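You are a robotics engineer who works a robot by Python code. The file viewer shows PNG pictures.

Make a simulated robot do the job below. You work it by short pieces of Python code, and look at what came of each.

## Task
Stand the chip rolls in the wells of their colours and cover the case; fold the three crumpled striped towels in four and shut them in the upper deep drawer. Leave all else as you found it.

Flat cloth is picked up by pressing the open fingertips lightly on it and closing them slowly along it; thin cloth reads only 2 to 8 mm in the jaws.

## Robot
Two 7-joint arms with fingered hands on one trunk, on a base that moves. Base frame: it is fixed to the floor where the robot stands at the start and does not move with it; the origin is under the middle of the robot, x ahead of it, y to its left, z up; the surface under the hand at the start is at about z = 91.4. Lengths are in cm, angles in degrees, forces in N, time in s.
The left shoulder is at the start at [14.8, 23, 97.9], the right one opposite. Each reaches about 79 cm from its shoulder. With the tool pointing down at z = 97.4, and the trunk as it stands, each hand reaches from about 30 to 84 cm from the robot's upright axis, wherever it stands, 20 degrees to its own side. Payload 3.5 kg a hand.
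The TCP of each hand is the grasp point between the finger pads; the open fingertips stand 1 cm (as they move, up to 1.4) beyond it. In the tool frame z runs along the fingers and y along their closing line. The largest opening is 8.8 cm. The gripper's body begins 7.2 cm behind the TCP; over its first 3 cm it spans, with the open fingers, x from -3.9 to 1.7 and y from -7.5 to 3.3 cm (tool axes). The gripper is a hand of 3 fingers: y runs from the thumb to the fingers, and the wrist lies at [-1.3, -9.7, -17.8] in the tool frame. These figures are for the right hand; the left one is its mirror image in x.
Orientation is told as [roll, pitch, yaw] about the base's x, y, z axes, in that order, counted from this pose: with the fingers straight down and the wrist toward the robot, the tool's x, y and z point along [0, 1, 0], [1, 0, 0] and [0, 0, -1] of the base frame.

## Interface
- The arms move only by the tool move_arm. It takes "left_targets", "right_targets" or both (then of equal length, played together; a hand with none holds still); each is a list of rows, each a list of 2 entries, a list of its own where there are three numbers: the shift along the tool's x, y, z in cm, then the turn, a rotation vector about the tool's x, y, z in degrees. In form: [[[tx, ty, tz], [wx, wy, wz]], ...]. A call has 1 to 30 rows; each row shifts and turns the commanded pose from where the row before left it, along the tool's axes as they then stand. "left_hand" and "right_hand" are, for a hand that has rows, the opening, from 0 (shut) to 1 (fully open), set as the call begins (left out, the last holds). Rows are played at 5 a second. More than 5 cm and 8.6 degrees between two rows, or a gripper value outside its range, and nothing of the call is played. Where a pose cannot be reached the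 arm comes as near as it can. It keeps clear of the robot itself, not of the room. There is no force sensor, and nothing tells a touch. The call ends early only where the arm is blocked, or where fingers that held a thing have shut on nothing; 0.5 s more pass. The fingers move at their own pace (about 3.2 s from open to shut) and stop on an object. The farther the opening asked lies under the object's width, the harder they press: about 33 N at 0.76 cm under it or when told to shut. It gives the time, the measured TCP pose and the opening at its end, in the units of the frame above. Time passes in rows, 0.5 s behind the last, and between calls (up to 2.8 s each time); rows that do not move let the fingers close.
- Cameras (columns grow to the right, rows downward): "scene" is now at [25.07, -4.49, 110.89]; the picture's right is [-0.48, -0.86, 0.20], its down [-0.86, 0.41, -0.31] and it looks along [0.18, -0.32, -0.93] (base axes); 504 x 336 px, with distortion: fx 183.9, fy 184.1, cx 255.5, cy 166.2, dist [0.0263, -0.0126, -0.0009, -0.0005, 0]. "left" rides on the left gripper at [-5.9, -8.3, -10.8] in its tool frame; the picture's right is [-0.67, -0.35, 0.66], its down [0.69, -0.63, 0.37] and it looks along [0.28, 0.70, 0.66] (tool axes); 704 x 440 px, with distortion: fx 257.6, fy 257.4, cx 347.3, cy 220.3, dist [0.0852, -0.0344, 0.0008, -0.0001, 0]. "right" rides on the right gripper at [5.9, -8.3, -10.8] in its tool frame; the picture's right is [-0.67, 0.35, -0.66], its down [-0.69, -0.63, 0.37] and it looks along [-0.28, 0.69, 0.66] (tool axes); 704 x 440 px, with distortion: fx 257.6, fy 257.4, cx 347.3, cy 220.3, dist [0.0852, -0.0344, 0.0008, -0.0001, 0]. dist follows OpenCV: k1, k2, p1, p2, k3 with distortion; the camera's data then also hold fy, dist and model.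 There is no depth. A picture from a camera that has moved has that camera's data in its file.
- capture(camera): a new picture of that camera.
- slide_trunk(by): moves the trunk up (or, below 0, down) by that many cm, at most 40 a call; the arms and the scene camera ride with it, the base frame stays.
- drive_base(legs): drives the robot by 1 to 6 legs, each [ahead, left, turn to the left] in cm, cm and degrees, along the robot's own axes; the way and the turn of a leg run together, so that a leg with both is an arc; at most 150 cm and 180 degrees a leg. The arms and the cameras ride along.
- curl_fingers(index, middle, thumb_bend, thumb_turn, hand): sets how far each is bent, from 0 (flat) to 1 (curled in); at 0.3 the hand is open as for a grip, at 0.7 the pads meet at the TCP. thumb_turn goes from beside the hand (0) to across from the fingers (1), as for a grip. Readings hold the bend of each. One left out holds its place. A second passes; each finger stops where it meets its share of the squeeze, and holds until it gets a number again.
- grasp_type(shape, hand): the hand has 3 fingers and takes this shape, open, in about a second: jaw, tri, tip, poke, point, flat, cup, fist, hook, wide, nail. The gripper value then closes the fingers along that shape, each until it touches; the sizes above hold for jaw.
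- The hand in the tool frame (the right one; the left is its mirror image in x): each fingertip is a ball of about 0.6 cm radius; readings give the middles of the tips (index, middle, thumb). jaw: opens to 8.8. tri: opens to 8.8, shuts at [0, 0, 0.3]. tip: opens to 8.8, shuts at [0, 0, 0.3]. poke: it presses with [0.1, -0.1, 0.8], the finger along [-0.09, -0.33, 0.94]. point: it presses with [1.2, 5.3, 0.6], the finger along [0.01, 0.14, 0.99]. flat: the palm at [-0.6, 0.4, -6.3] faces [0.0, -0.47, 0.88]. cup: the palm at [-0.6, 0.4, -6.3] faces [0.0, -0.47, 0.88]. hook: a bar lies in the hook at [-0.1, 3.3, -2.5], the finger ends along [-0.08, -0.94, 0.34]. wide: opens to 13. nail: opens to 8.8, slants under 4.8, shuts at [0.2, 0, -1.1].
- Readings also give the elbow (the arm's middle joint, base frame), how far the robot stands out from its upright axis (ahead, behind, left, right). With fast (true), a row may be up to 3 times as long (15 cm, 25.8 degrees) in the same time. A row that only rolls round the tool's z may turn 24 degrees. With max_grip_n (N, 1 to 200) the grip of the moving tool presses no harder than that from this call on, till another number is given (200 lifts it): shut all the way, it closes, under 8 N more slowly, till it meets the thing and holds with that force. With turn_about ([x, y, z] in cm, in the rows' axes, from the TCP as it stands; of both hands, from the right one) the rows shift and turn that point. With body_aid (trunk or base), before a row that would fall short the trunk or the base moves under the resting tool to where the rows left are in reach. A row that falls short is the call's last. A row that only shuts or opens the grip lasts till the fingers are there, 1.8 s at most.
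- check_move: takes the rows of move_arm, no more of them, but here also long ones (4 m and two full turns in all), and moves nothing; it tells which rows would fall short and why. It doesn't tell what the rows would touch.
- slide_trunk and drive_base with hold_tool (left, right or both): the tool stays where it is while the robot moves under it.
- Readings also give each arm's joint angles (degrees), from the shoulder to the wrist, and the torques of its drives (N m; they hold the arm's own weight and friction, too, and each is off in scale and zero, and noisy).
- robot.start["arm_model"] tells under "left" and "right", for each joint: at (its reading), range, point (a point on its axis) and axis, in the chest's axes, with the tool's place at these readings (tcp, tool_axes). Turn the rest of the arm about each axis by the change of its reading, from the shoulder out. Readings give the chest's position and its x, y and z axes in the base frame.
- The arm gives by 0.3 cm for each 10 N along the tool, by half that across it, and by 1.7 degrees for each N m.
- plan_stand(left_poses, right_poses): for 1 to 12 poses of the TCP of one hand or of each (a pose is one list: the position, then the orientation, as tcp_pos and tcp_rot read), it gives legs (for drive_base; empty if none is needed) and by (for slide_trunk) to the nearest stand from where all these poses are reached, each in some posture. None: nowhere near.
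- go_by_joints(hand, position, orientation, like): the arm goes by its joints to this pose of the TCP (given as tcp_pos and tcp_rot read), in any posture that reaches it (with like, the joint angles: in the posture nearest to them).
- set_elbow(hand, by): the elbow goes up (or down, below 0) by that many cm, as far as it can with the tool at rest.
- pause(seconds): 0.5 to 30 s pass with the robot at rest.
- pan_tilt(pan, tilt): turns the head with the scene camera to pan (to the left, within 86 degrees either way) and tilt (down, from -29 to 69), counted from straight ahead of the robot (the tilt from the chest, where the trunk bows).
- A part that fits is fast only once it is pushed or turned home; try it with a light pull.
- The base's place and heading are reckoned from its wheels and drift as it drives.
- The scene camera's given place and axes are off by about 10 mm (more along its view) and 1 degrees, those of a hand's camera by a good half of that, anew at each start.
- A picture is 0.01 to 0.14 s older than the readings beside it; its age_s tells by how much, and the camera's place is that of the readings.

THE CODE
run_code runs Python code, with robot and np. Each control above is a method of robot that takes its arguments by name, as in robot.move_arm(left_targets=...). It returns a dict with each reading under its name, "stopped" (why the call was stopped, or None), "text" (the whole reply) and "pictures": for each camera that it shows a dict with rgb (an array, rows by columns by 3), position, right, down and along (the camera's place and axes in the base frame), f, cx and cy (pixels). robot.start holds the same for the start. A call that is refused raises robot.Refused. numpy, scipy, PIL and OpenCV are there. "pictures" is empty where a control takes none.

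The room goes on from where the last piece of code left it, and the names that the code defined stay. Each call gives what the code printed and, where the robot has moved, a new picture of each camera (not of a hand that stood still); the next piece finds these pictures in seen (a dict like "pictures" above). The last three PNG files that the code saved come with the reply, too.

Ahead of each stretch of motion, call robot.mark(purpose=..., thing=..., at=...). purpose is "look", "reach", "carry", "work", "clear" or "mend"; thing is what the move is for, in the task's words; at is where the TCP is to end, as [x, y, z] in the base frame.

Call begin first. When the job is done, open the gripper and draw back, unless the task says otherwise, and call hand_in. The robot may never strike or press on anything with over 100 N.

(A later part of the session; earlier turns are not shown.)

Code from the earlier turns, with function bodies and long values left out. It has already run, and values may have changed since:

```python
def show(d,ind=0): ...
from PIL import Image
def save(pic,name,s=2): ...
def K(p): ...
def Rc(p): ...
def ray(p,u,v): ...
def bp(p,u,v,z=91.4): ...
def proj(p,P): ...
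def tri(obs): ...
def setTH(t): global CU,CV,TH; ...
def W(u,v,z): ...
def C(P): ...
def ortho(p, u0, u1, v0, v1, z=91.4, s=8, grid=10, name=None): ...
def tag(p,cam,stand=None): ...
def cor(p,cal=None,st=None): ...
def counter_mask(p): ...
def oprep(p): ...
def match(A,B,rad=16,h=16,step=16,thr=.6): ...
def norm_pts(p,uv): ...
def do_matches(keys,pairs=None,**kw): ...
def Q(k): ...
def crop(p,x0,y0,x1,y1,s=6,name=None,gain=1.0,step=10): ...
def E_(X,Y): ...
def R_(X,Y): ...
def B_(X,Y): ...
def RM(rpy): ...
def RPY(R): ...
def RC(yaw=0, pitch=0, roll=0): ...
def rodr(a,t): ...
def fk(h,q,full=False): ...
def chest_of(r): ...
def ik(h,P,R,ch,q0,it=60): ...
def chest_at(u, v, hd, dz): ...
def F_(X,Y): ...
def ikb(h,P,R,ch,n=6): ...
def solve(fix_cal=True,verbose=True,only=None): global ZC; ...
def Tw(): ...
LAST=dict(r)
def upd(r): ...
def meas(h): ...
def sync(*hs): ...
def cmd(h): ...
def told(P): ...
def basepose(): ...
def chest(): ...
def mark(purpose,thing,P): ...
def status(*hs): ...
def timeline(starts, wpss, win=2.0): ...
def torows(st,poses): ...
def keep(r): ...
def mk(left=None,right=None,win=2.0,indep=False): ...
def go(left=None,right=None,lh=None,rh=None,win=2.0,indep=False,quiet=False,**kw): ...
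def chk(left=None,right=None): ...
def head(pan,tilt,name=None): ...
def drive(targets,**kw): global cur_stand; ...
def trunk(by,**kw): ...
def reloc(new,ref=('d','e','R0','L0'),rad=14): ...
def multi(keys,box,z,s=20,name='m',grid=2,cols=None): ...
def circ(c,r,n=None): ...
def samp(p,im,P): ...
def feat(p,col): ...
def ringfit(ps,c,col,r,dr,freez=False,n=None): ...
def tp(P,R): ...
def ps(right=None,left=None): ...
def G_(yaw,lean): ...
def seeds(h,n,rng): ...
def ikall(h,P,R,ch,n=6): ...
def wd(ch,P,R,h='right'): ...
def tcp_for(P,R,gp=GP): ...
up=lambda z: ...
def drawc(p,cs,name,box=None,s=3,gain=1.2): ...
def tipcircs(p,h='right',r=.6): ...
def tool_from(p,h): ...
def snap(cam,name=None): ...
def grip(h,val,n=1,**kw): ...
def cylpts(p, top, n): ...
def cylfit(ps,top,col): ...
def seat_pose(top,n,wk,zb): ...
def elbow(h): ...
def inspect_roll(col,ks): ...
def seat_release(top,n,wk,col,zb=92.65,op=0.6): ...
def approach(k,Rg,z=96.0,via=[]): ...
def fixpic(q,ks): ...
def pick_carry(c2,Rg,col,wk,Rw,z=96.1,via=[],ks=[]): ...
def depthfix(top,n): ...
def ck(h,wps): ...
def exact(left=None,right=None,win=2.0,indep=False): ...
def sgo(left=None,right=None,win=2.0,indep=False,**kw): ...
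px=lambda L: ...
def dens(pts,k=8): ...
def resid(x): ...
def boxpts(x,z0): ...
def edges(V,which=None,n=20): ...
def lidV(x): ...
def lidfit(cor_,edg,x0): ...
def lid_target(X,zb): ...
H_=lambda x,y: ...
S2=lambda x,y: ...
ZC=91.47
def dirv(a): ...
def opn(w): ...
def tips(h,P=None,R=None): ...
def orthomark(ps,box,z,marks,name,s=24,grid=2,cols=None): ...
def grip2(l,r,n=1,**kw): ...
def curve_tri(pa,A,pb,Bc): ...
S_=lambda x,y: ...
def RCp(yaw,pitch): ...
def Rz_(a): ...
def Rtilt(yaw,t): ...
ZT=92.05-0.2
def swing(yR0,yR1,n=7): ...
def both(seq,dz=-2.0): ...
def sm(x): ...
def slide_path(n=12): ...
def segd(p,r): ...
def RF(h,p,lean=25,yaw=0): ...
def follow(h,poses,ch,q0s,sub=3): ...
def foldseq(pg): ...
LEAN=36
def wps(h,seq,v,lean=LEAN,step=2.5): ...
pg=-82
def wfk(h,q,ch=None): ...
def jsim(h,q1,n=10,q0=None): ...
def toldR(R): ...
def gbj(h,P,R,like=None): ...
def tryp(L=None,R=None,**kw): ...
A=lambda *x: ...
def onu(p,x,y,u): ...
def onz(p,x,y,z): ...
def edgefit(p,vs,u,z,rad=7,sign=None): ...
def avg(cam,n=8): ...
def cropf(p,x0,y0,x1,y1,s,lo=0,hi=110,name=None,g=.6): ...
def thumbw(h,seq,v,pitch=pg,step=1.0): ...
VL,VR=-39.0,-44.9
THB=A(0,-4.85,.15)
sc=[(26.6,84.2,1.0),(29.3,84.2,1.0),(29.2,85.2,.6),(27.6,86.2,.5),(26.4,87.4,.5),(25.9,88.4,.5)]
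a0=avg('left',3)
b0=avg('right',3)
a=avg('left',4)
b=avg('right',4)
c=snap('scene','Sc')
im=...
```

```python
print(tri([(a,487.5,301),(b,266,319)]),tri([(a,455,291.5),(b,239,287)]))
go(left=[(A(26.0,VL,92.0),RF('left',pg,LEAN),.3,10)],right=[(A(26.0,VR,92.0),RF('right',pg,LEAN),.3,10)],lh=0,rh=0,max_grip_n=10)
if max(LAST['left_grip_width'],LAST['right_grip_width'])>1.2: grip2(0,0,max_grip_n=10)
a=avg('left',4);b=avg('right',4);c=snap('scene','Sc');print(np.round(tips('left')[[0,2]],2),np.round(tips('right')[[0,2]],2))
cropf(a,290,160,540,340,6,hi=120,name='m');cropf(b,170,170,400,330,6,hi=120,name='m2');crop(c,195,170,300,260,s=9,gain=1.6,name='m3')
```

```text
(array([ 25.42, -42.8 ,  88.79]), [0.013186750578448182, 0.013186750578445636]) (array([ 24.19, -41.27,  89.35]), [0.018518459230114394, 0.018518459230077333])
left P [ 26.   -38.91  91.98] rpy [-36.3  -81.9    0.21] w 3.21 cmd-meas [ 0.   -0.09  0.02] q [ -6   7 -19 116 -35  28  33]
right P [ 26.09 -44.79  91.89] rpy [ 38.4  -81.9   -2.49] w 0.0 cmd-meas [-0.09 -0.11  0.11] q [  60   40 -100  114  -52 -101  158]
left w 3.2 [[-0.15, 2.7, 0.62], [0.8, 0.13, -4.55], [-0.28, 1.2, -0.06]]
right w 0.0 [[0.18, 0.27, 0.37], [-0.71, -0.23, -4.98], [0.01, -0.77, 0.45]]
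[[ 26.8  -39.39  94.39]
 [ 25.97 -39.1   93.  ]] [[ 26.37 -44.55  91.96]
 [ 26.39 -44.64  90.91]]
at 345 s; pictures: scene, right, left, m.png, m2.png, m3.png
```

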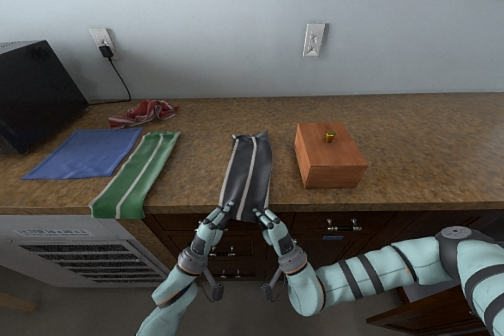

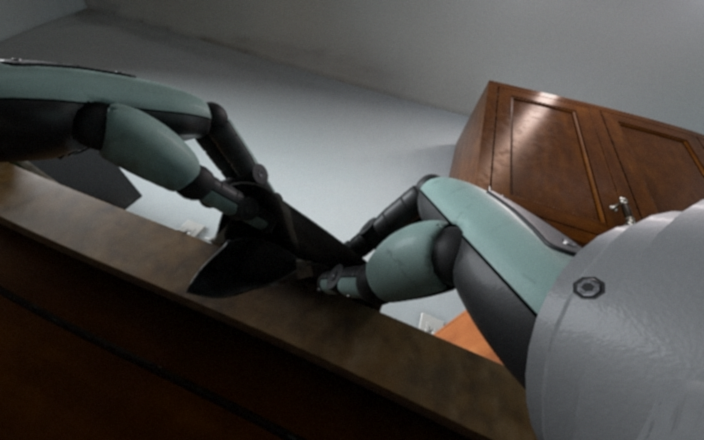

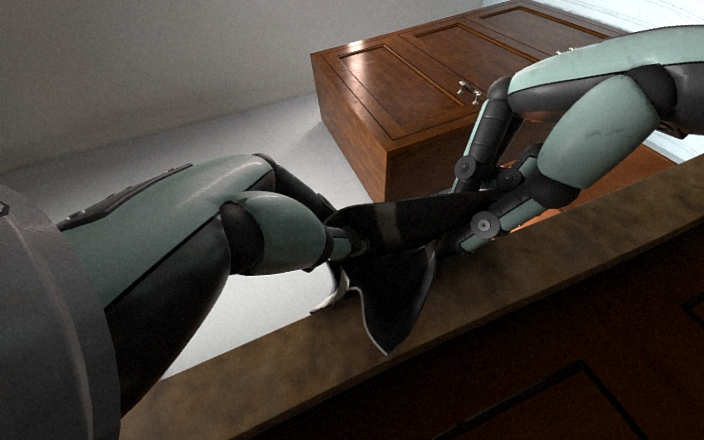

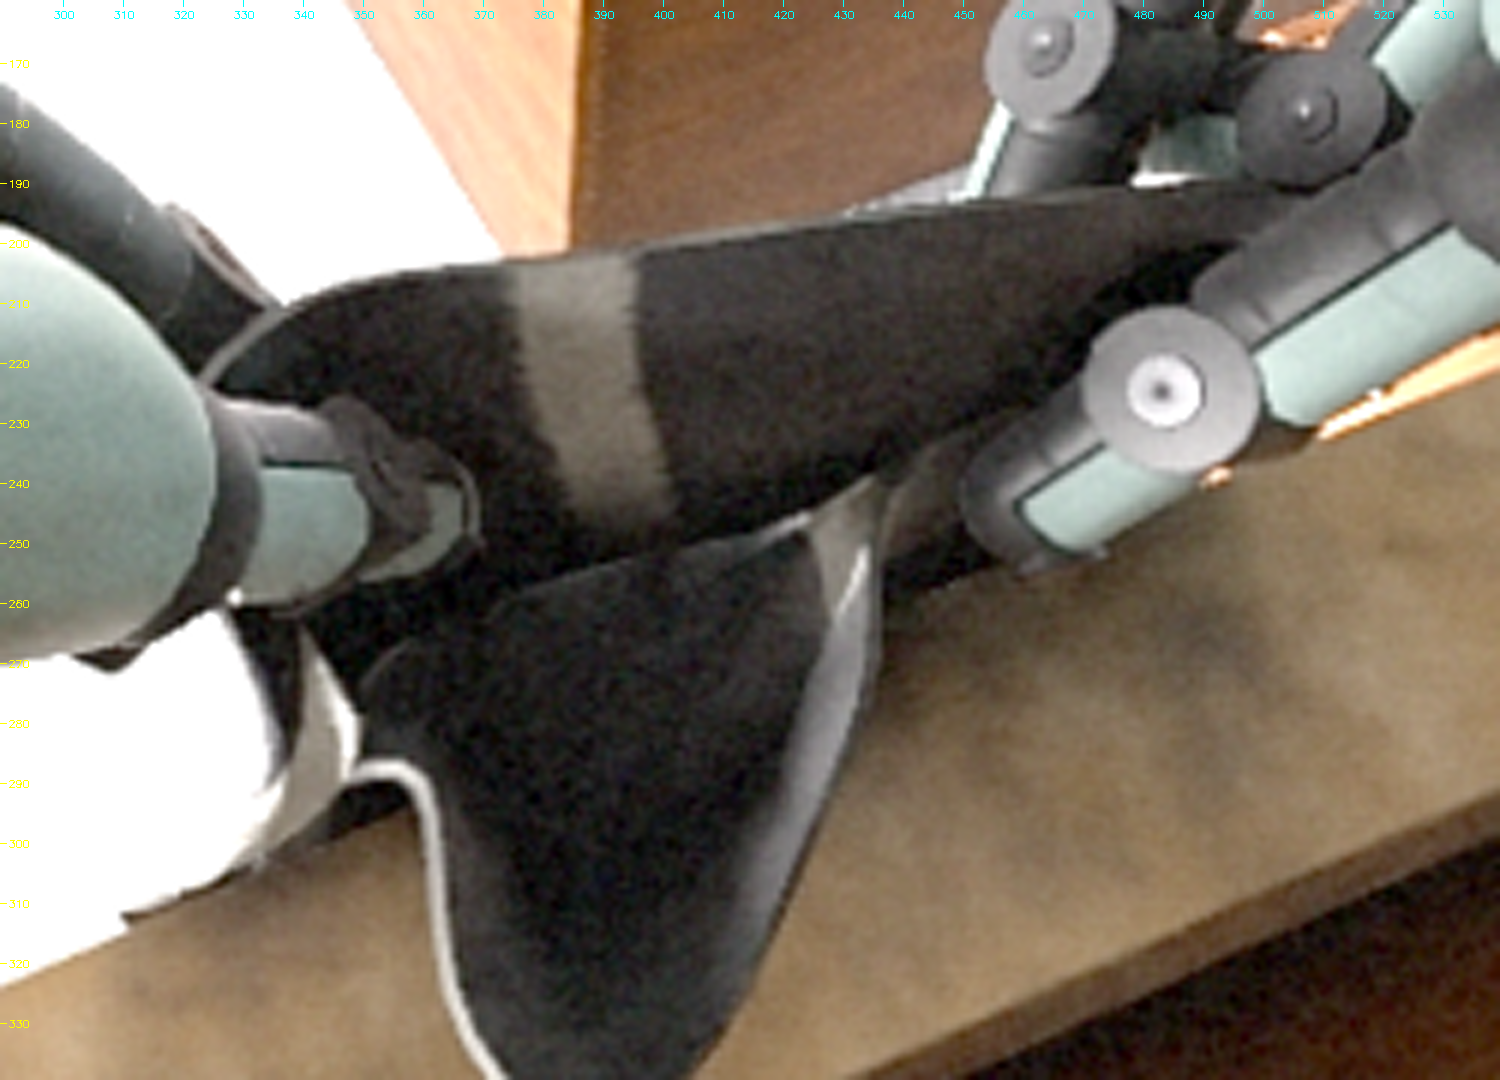

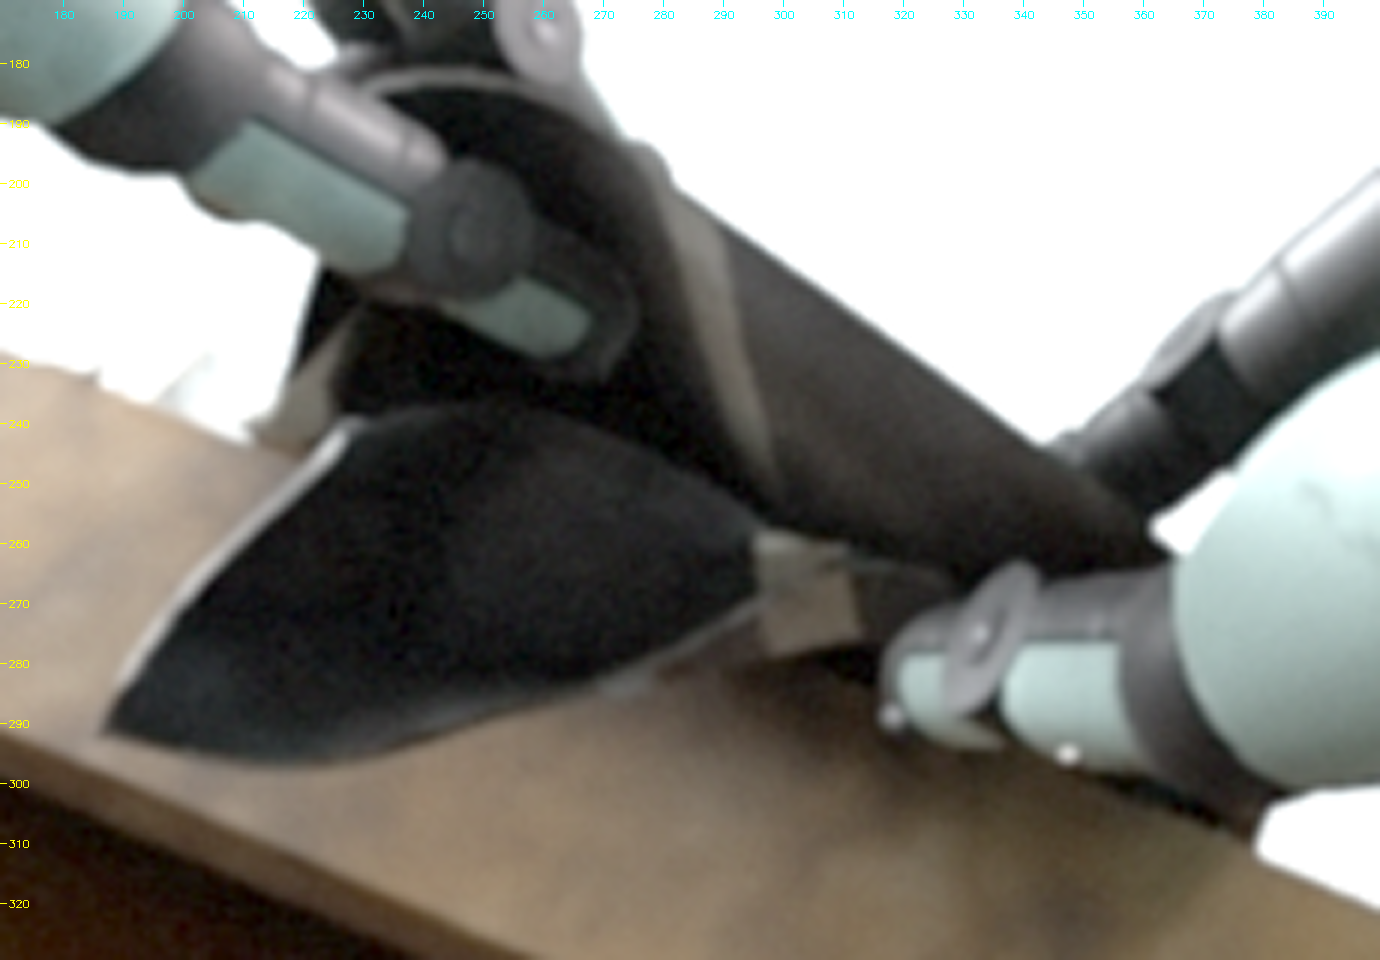

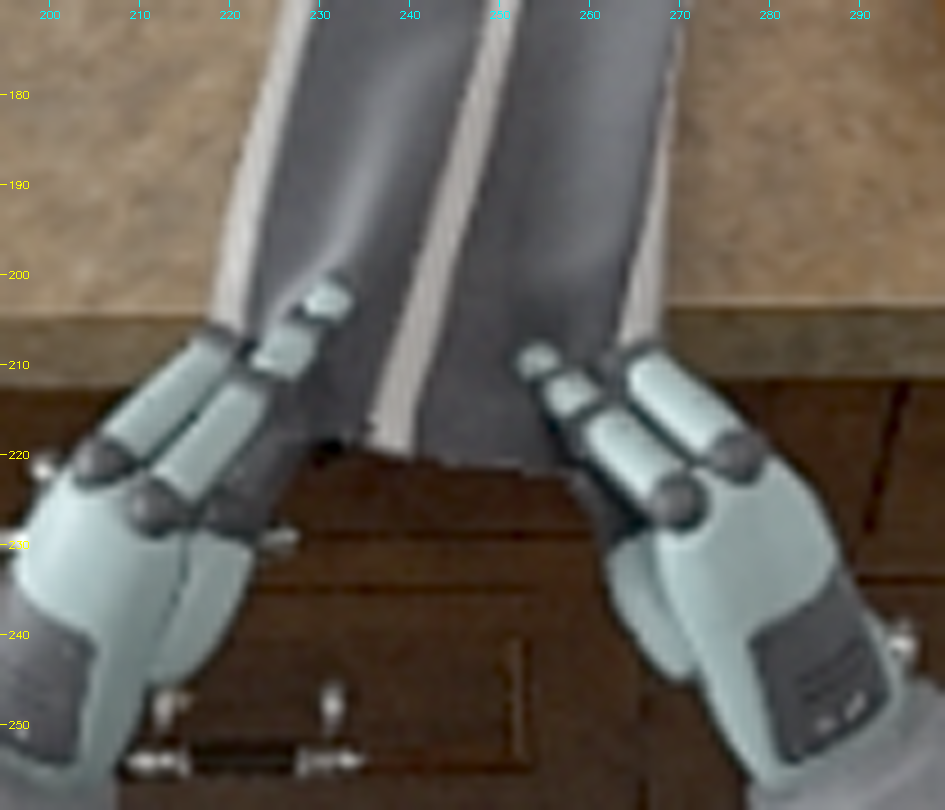

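```python
cropf(a,330,230,470,370,9,hi=120,name='m')
print('corner',tri([(a,387,354),(b,187,292)]),'stripe',tri([(a,432,259),(b,303,267)]))
hemA=[(432,259),(431,272),(428,290),(421,308),(412,326),(400,343),(387,354)]
hemB=[(303,267),(290,273),(278,280),(262,285),(245,291),(228,296),(208,296),(187,292)]
def dense(L,n=12): L=np.array(L,float);return np.concatenate([np.linspace(L[i],L[i+1],n,endpoint=False) for i in range(len(L)-1)]+[L[-1:]])
for x in hemB:
    best=min((tri([(a,*y),(b,*x)]) for y in dense(hemA)),key=lambda t:t[1][0]);print(x,np.round(best[0],1),round(best[1][0],2))
print('top hem stripe',tri([(a,385,203),(b,282,200)]))
```

```text
corner (array([ 25.73, -38.  ,  87.43]), [0.01601472568072439, 0.016014725680726545]) stripe (array([ 26.55, -42.62,  91.08]), [0.2233434105543435, 0.22334341055433982])
(303, 267) [ 26.5 -42.6  91.1] 0.22
(290, 273) [ 26.  -42.2  90.5] 0.0
(278, 280) [ 26.2 -41.8  89.9] 0.01
(262, 285) [ 26.  -41.2  89.2] 0.01
(245, 291) [ 26.2 -40.5  88.6] 0.01
(228, 296) [ 26.5 -39.7  88.1] 0.01
(208, 296) [ 26.2 -38.9  87.7] 0.01
(187, 292) [ 25.7 -38.   87.4] 0.02
top hem stripe (array([ 23.01, -40.64,  93.03]), [0.03290686593684886, 0.03290686593686146])
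at 345 s; pictures: m.png
```

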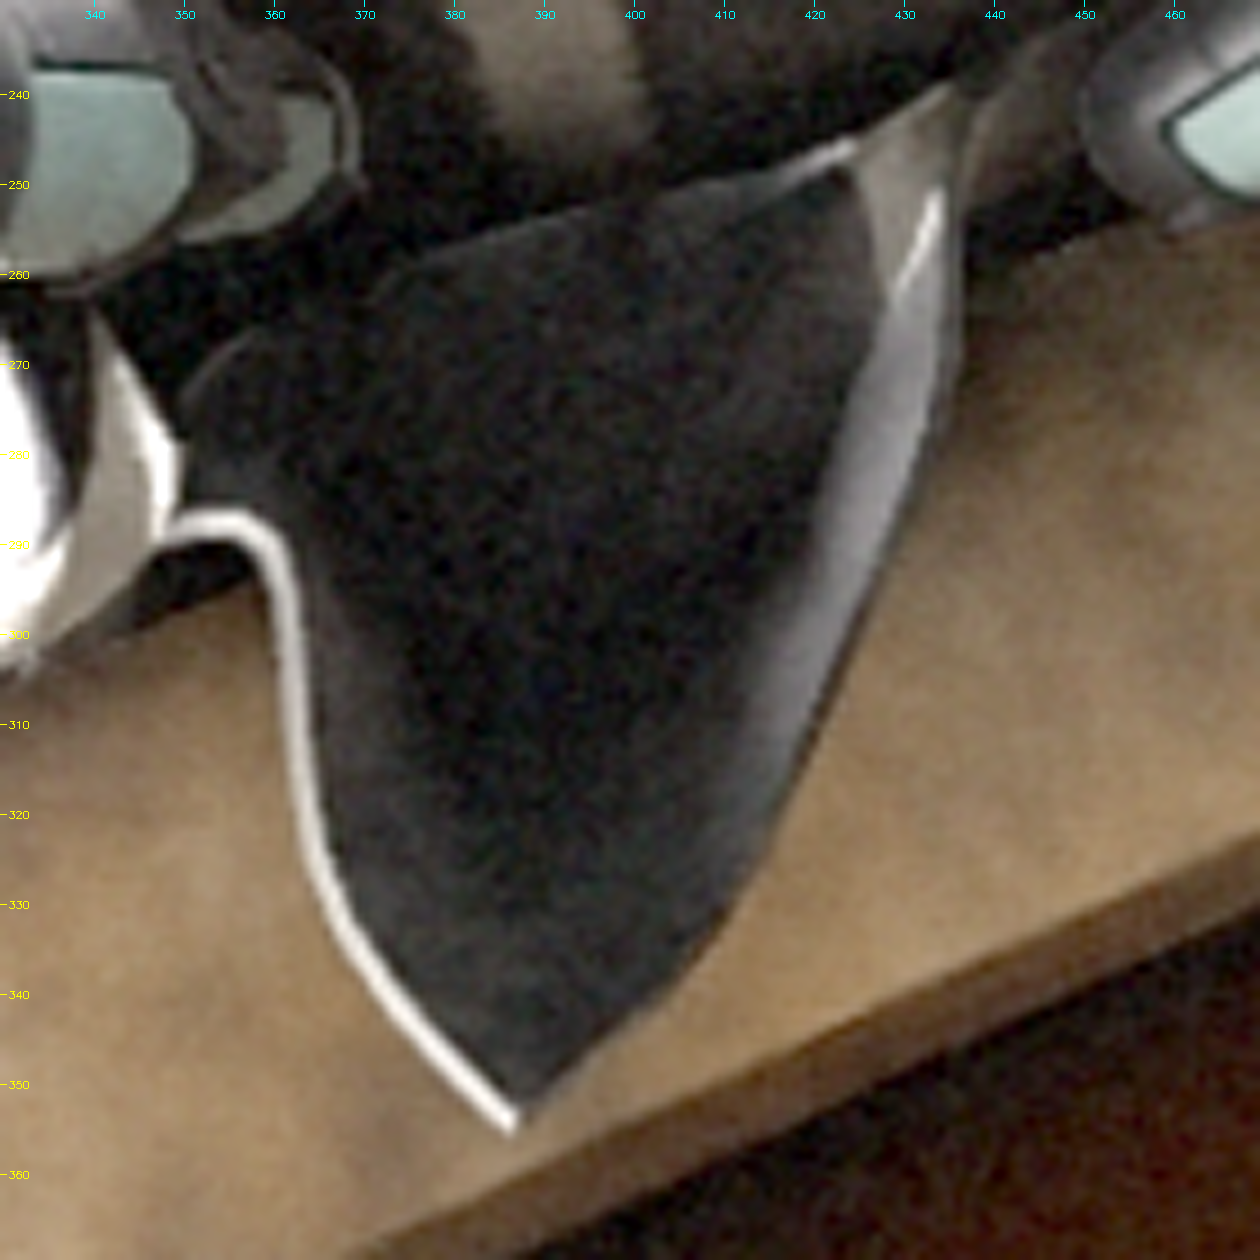

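```python
mark('mend','dark striped towel, overhang too long',A(54,-41.5,94))
go(left=[(A(26.0,VL,91.5),RF('left',pg,LEAN),.3,4),(A(25.2,VL,89.3),RF('left',pg,LEAN),.4,6),(A(21.5,-37,89.3),RF('left',pg,LEAN),1.5)],
   right=[(A(26.0,VR,91.5),RF('right',pg,LEAN),.3,4),(A(25.2,VR,89.3),RF('right',pg,LEAN),.4,6),(A(22.0,-46,89.3),RF('right',pg,LEAN),1.5)],lh=opn(7.0),rh=opn(7.0),win=1.0)
a=avg('left',4);b=avg('right',4);c=snap('scene','Sc')
im=np.concatenate([cropf(a,320,190,540,350,4,hi=170),cropf(b,170,190,390,350,4,hi=170)],1);Image.fromarray(im).save('m.png');crop(c,195,120,300,240,s=8,gain=1.6,name='m3')
multi([c],(20,66,-54,-28),ZC+.3,s=16,name='m2');print(LAST['left_fingertips'],LAST['right_fingertips'])
```

```text
left P [ 21.5  -36.94  89.22] rpy [-36.3  -81.9    0.31] w 7.5 cmd-meas [-0.   -0.06  0.08] q [-15   8 -18 117 -37  38  29]
right P [ 22.09 -45.88  89.16] rpy [ 38.2  -81.8   -2.29] w 7.56 cmd-meas [-0.09 -0.12  0.14] q [  55   39 -103  114  -56 -105  158]
[[-0.01, 3.66, 0.49], [0.72, -0.2, -3.9], [0.01, -4.17, 0.33]] [[0.01, 3.74, 0.49], [-0.77, -0.22, -3.99], [-0.04, -4.19, 0.26]]
at 353 s; pictures: scene, right, left, m.png, m3.png, m2.png
```

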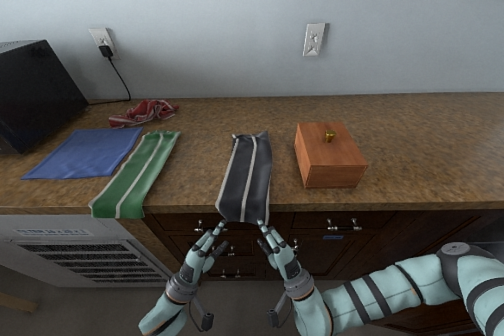

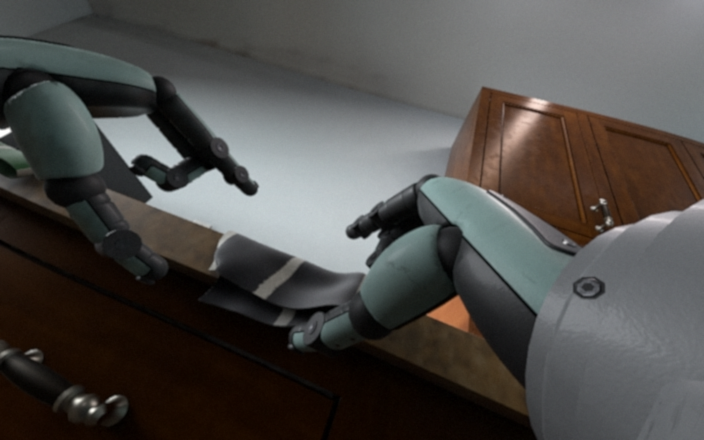

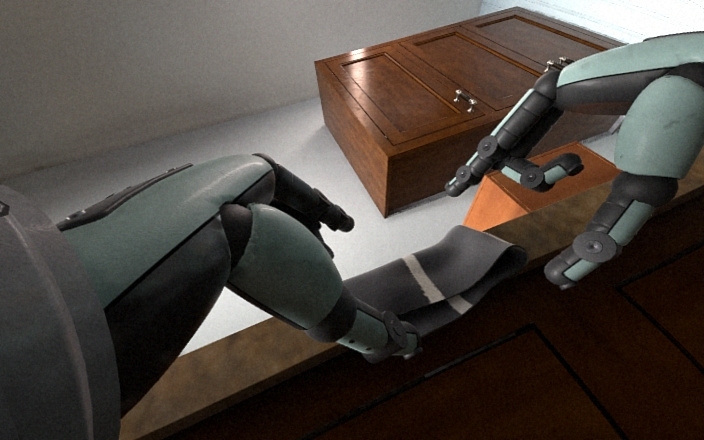

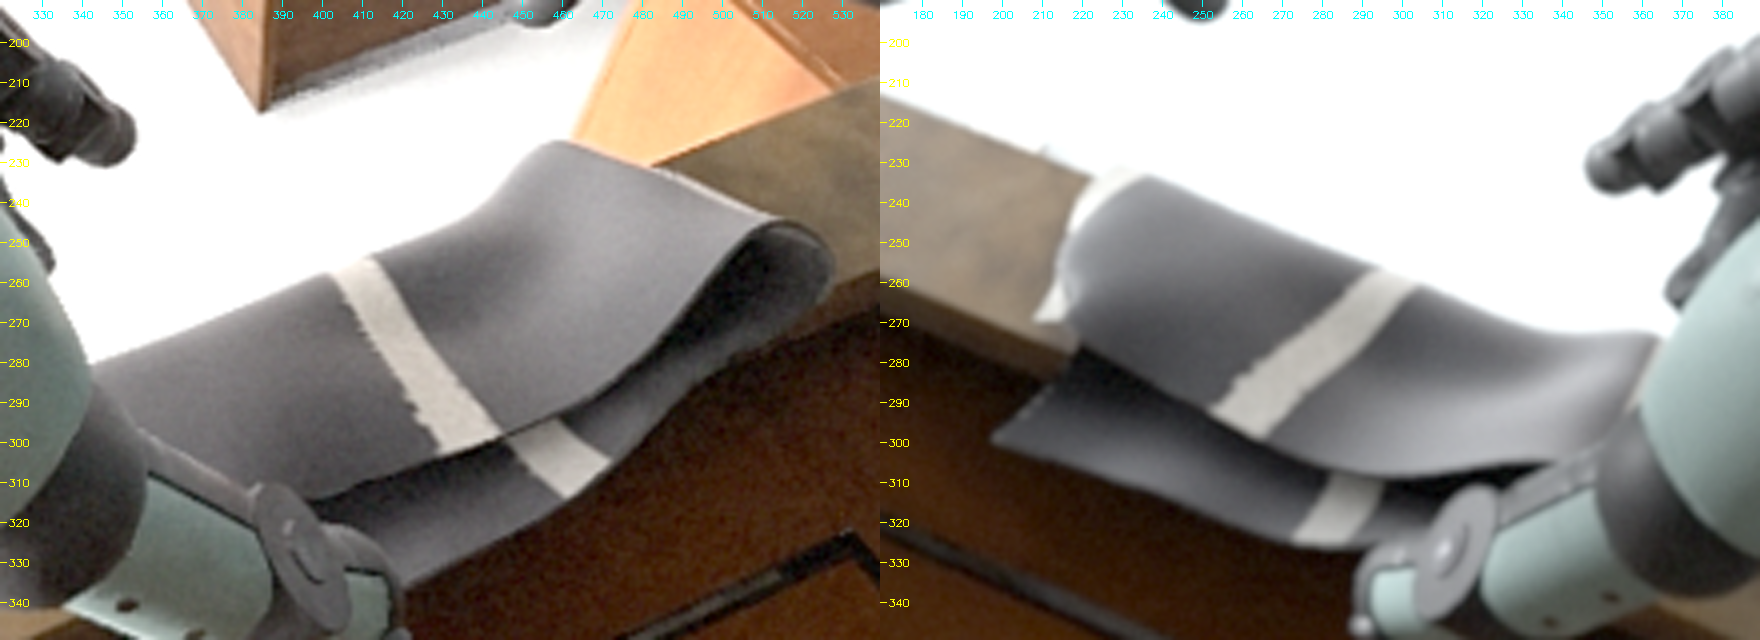

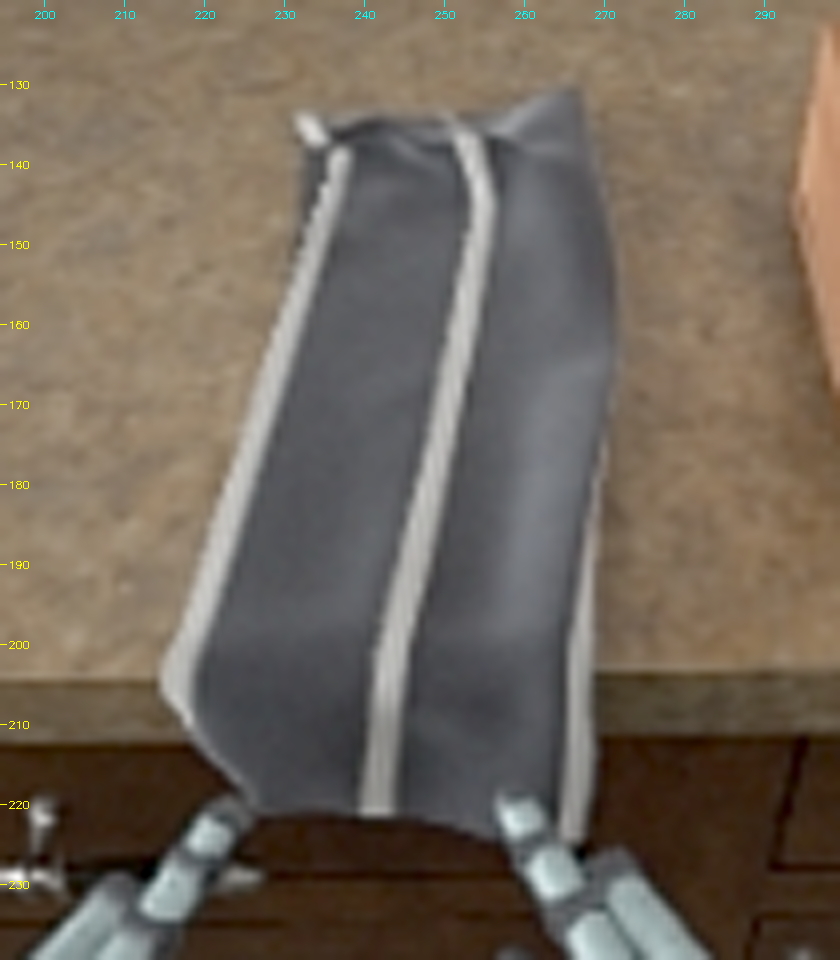

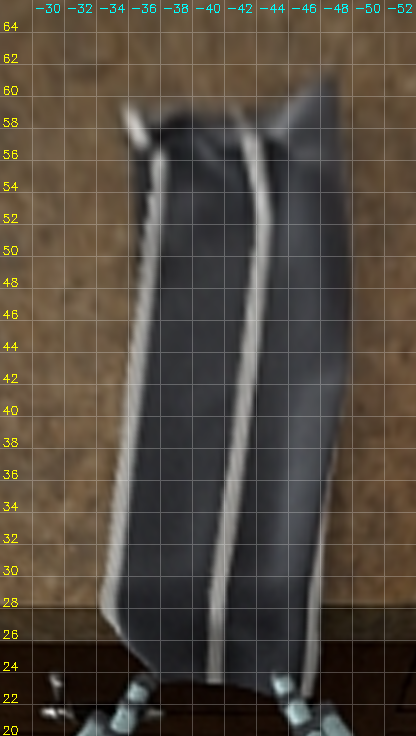

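```python
for nm,o in [('low stripe',[(a,467,308.5),(b,280,325)]),('top stripe',[(a,437,300.5),(b,259,296)])]:
    X,e=tri(o);print(nm,X,np.round(e,2))
Rp=RF('left',-32,30);TH2=A(0,-2.95,.45)
p0=A(51,-42.3,ZT+.1);DU=3.3
outL=[(A(21.5,-35,98),RF('left',-88,LEAN),3.5),(A(30,-36,100.5),RF('left',-72,LEAN),3.5),(A(41,-40,100),RF('left',-45,32),3.5),(p0-Rp@TH2+up(2.5),Rp,3.0),(p0-Rp@TH2,Rp,1.0)]
drag=[(p0-Rp@TH2+A(DU,.3,0),Rp,1.0)]
back=[(p0-Rp@TH2+A(DU,.3,2.5),Rp,1.5),(A(41,-39,100),RF('left',-48,32),3.5),(A(30,-36,100),RF('left',-74,LEAN),3.5),(A(22.5,-36,98),RF('left',-86,LEAN),3.5),(A(22,-38,91.3),RF('left',-85,LEAN),3)]
tryp(outL+drag+back)
```

```text
low stripe [ 27.26 -43.    86.  ] [0.03 0.03]
top stripe [ 25.96 -41.02  86.9 ] [0.03 0.03]
36 30 every row is in reach
at 353 s; pictures: scene
```

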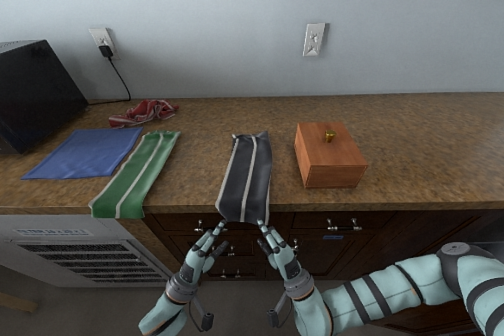

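```python
DU=2.8
sgo(left=outL,lh=opn(4.7),win=1.5);print(np.round(tips('left')[[0,2]],2),LAST['left_fingertips'])
go(left=[(p0-Rp@TH2+A(DU,.2,0),Rp,.8)],win=1.0);print(np.round(tips('left')[[0,2]],2))
a=snap('left','Lc');b=avg('right',4);c=snap('scene','Sc')
cropf(b,170,190,390,350,6,hi=170,name='m');crop(c,195,120,300,240,s=8,gain=1.6,name='m3')
```

```text
left P [ 53.23 -42.03  93.97] rpy [-30.3  -32.1    0.01] w 4.54 cmd-meas [ 0.07 -0.05 -0.13] q [ 56  24 -31  81  27 -43  66]
[[ 55.8  -42.16  95.29]
 [ 50.95 -42.21  92.32]] [[0.01, 2.88, 0.28], [0.82, -0.32, -3.96], [-0.06, -2.81, 0.25]]
left P [ 56.06 -41.92  94.02] rpy [-30.5  -32.     0.01] w 4.66 cmd-meas [ 0.03  0.05 -0.18] q [ 61  24 -33  72  30 -37  62]
[[ 58.64 -42.05  95.34]
 [ 53.44 -42.12  92.26]]
at 359 s; pictures: scene, left, m.png, m3.png
```

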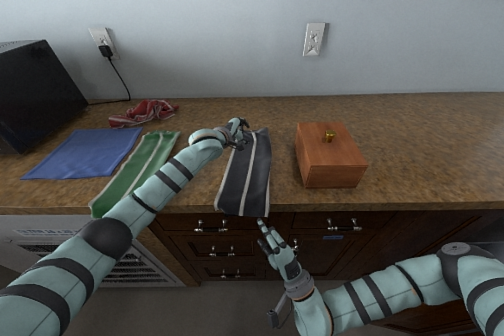

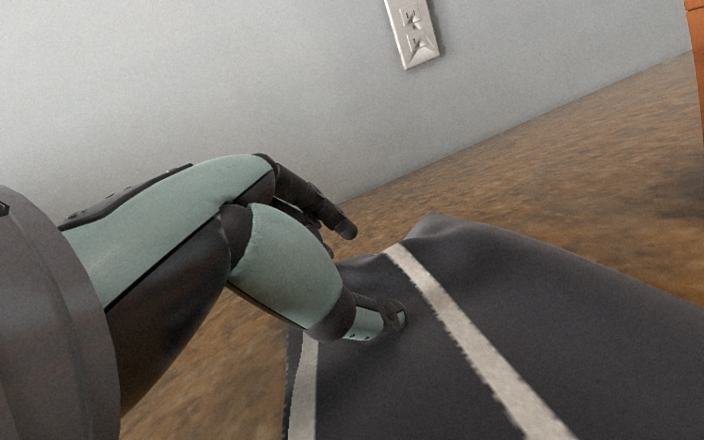

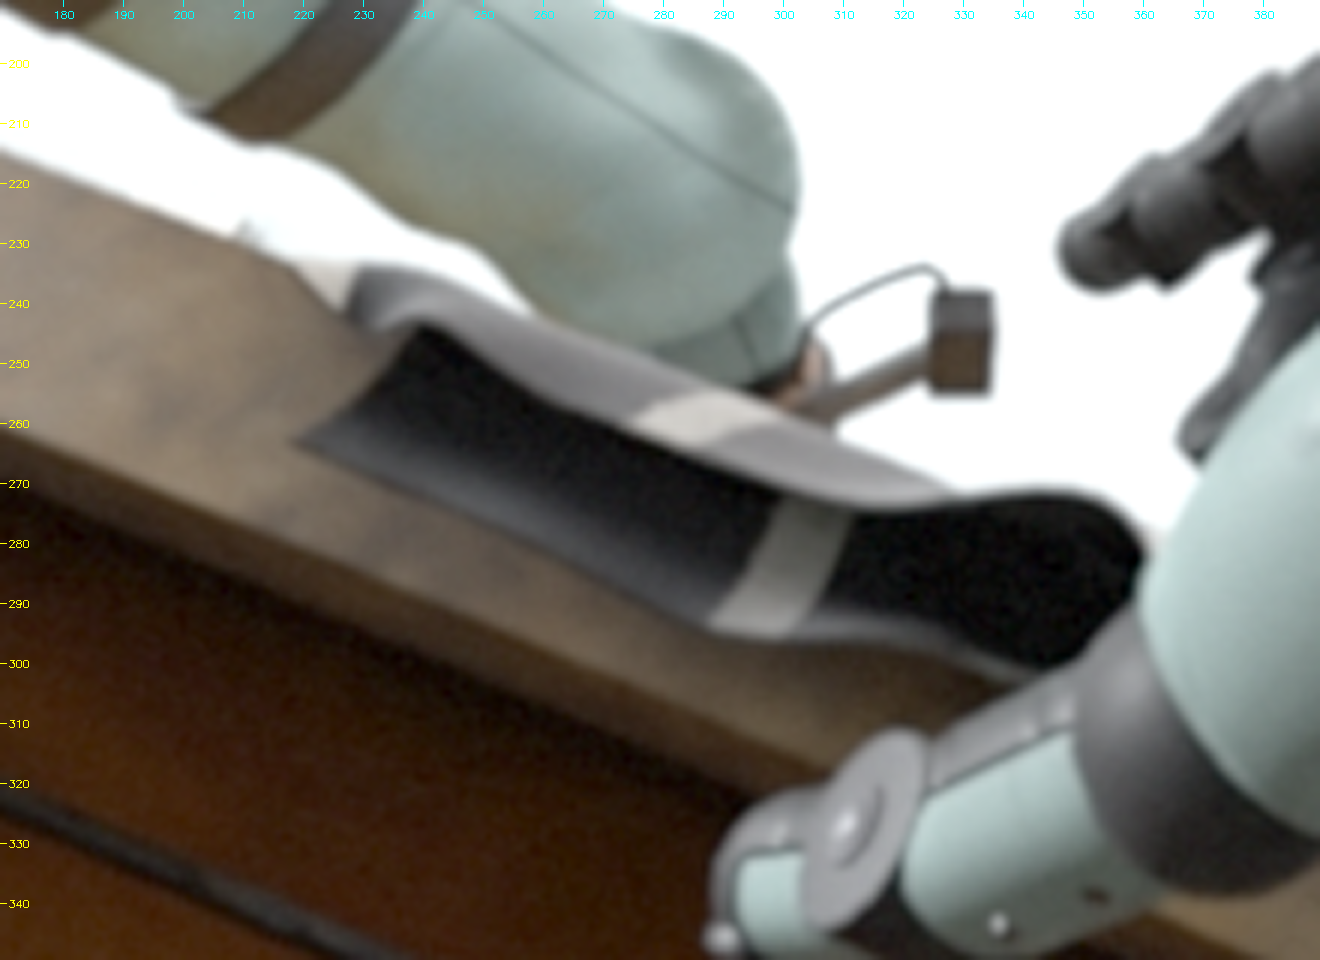

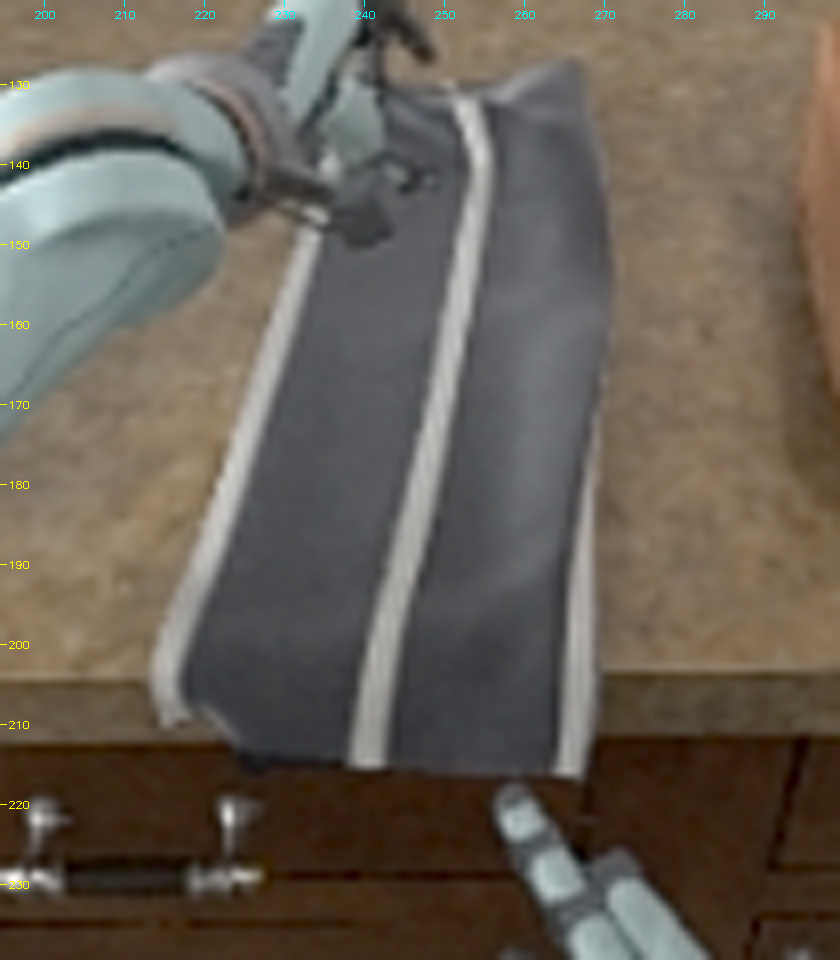

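```python
print('top stripe',tri([(b,280,262),(c,240.3,215.3)]),'low corner',tri([(b,218,263),(c,224.5,216)]))
def onv(p,x,y,v): d=ray(p,x,y);o=np.array(p['position']);return np.round(o+d*(v-o[1])/d[1],2)
print([onu(b,295,295,u) for u in(26,26.5,27,27.5)])
```

```text
top stripe (array([ 26.12, -40.9 ,  89.85]), [0.051875225445685305, 0.05187522544569994]) low corner (array([ 26.86, -36.47,  88.26]), [0.04531258076882674, 0.04531258076882385])
[array([ 26.  , -43.27,  87.94]), array([ 26.5 , -43.14,  88.09]), array([ 27.  , -43.02,  88.24]), array([ 27.5 , -42.9 ,  88.39])]
at 359 s; pictures: none, as the robot has not moved
```

```python
DU=3.6
go(left=[(p0-Rp@TH2+A(DU,.2,0),Rp,.8)],win=1.0,quiet=True)
mark('reach','dark striped towel, overhanging end',A(27.6,-40,91.5))
back=[(p0-Rp@TH2+A(DU-.3,.3,2.5),Rp,1.5),(A(41,-39,100),RF('left',-48,32),3.5),(A(30,-36,100),RF('left',-74,LEAN),3.5),(A(22.5,-36,97),RF('left',-86,LEAN),3.5),(A(22,-39,88.3),RF('left',-85,LEAN),3)]
sgo(left=back,win=1.5)
print(LAST['left_bend'],LAST['right_bend'])
def curl(h,**kw):
    r=upd(robot.curl_fingers(hand=h,**kw));print(h,r['stopped'],LAST[h+'_bend'],LAST[h+'_fingertips'],LAST[h+'_grip_width']);return r
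curl('left',index=0.27,thumb_bend=0.68)
a=avg('left',3);b=avg('right',3);c=snap('scene','Sc');save(b,'m') if False else None
im=np.concatenate([cropf(a,280,150,540,350,3.4,hi=200),cropf(b,110,120,370,320,3.4,hi=200)],1);Image.fromarray(im).save('m.png')
```

```text
left P [ 22.04 -38.95  88.22] rpy [-34.9  -85.2   -1.09] w 4.67 cmd-meas [-0.04 -0.05  0.08] q [-13   6 -20 112 -36  44  20]
[0.49, 0.93, 0.49, 1.0] [0.38, 0.93, 0.37, 0.99]
left None [0.34, 0.93, 0.68, 1.0] [[-0.44, 4.46, 0.3], [0.82, -0.32, -3.96], [-0.22, -0.91, 0.14]] 3.92
at 365 s; pictures: scene, left, m.png
```

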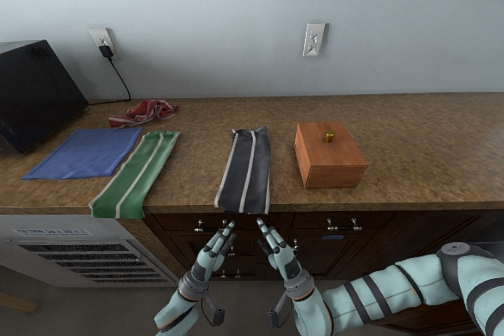

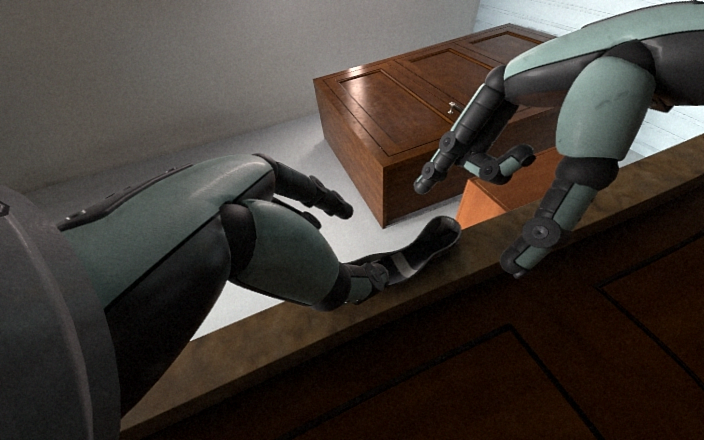

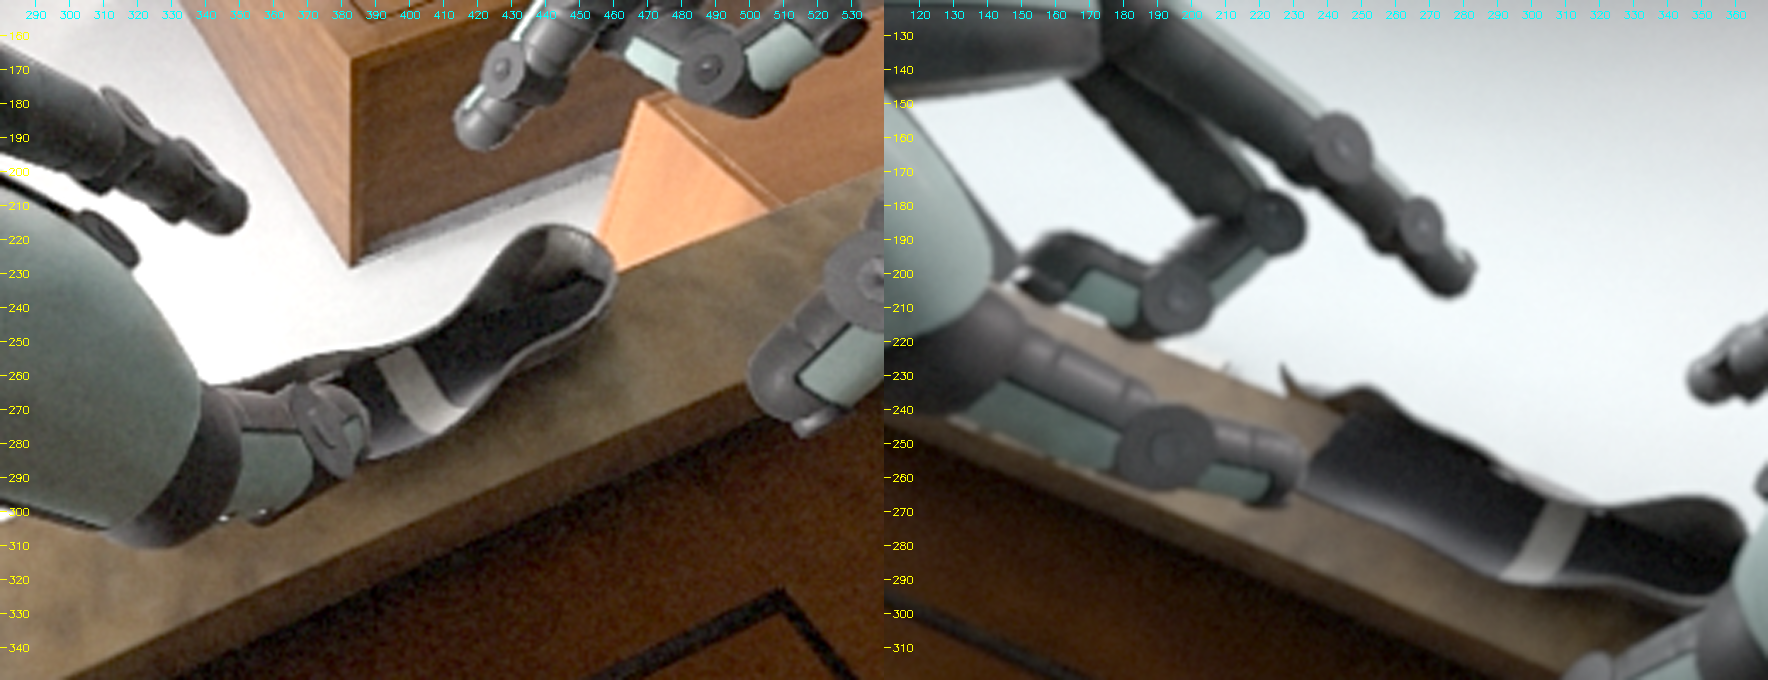

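```python
curl('right',index=0.3,thumb_bend=0.68)
a=avg('left',3);b=avg('right',3);c=snap('scene','Sc')
im=np.concatenate([cropf(a,340,200,480,300,6,hi=200),cropf(b,215,215,375,315,6,hi=200)],1);Image.fromarray(im).save('m.png')
crop(c,205,190,285,230,s=12,gain=1.6,name='m3')
print(LAST['left_fingertips'],LAST['left_bend'])
print('low stripe',tri([(a,410,274),(b,300,291)]),'top',tri([(a,378,260),(b,293,259)]))
```

```text
right None [0.37, 0.93, 0.68, 0.99] [[0.46, 3.82, 0.47], [-0.77, -0.22, -3.99], [0.38, -1.1, 0.27]] 3.37
[[-0.55, 5.04, 0.08], [0.82, -0.32, -3.96], [-0.18, -0.81, 0.17]] [0.28, 0.93, 0.69, 1.0]
low stripe (array([ 28.06, -42.94,  89.06]), [0.08508730331925808, 0.08508730331926108]) top (array([ 27.77, -41.19,  91.14]), [0.007282133781151516, 0.007282133781150204])
at 366 s; pictures: scene, right, left, m.png, m3.png
```

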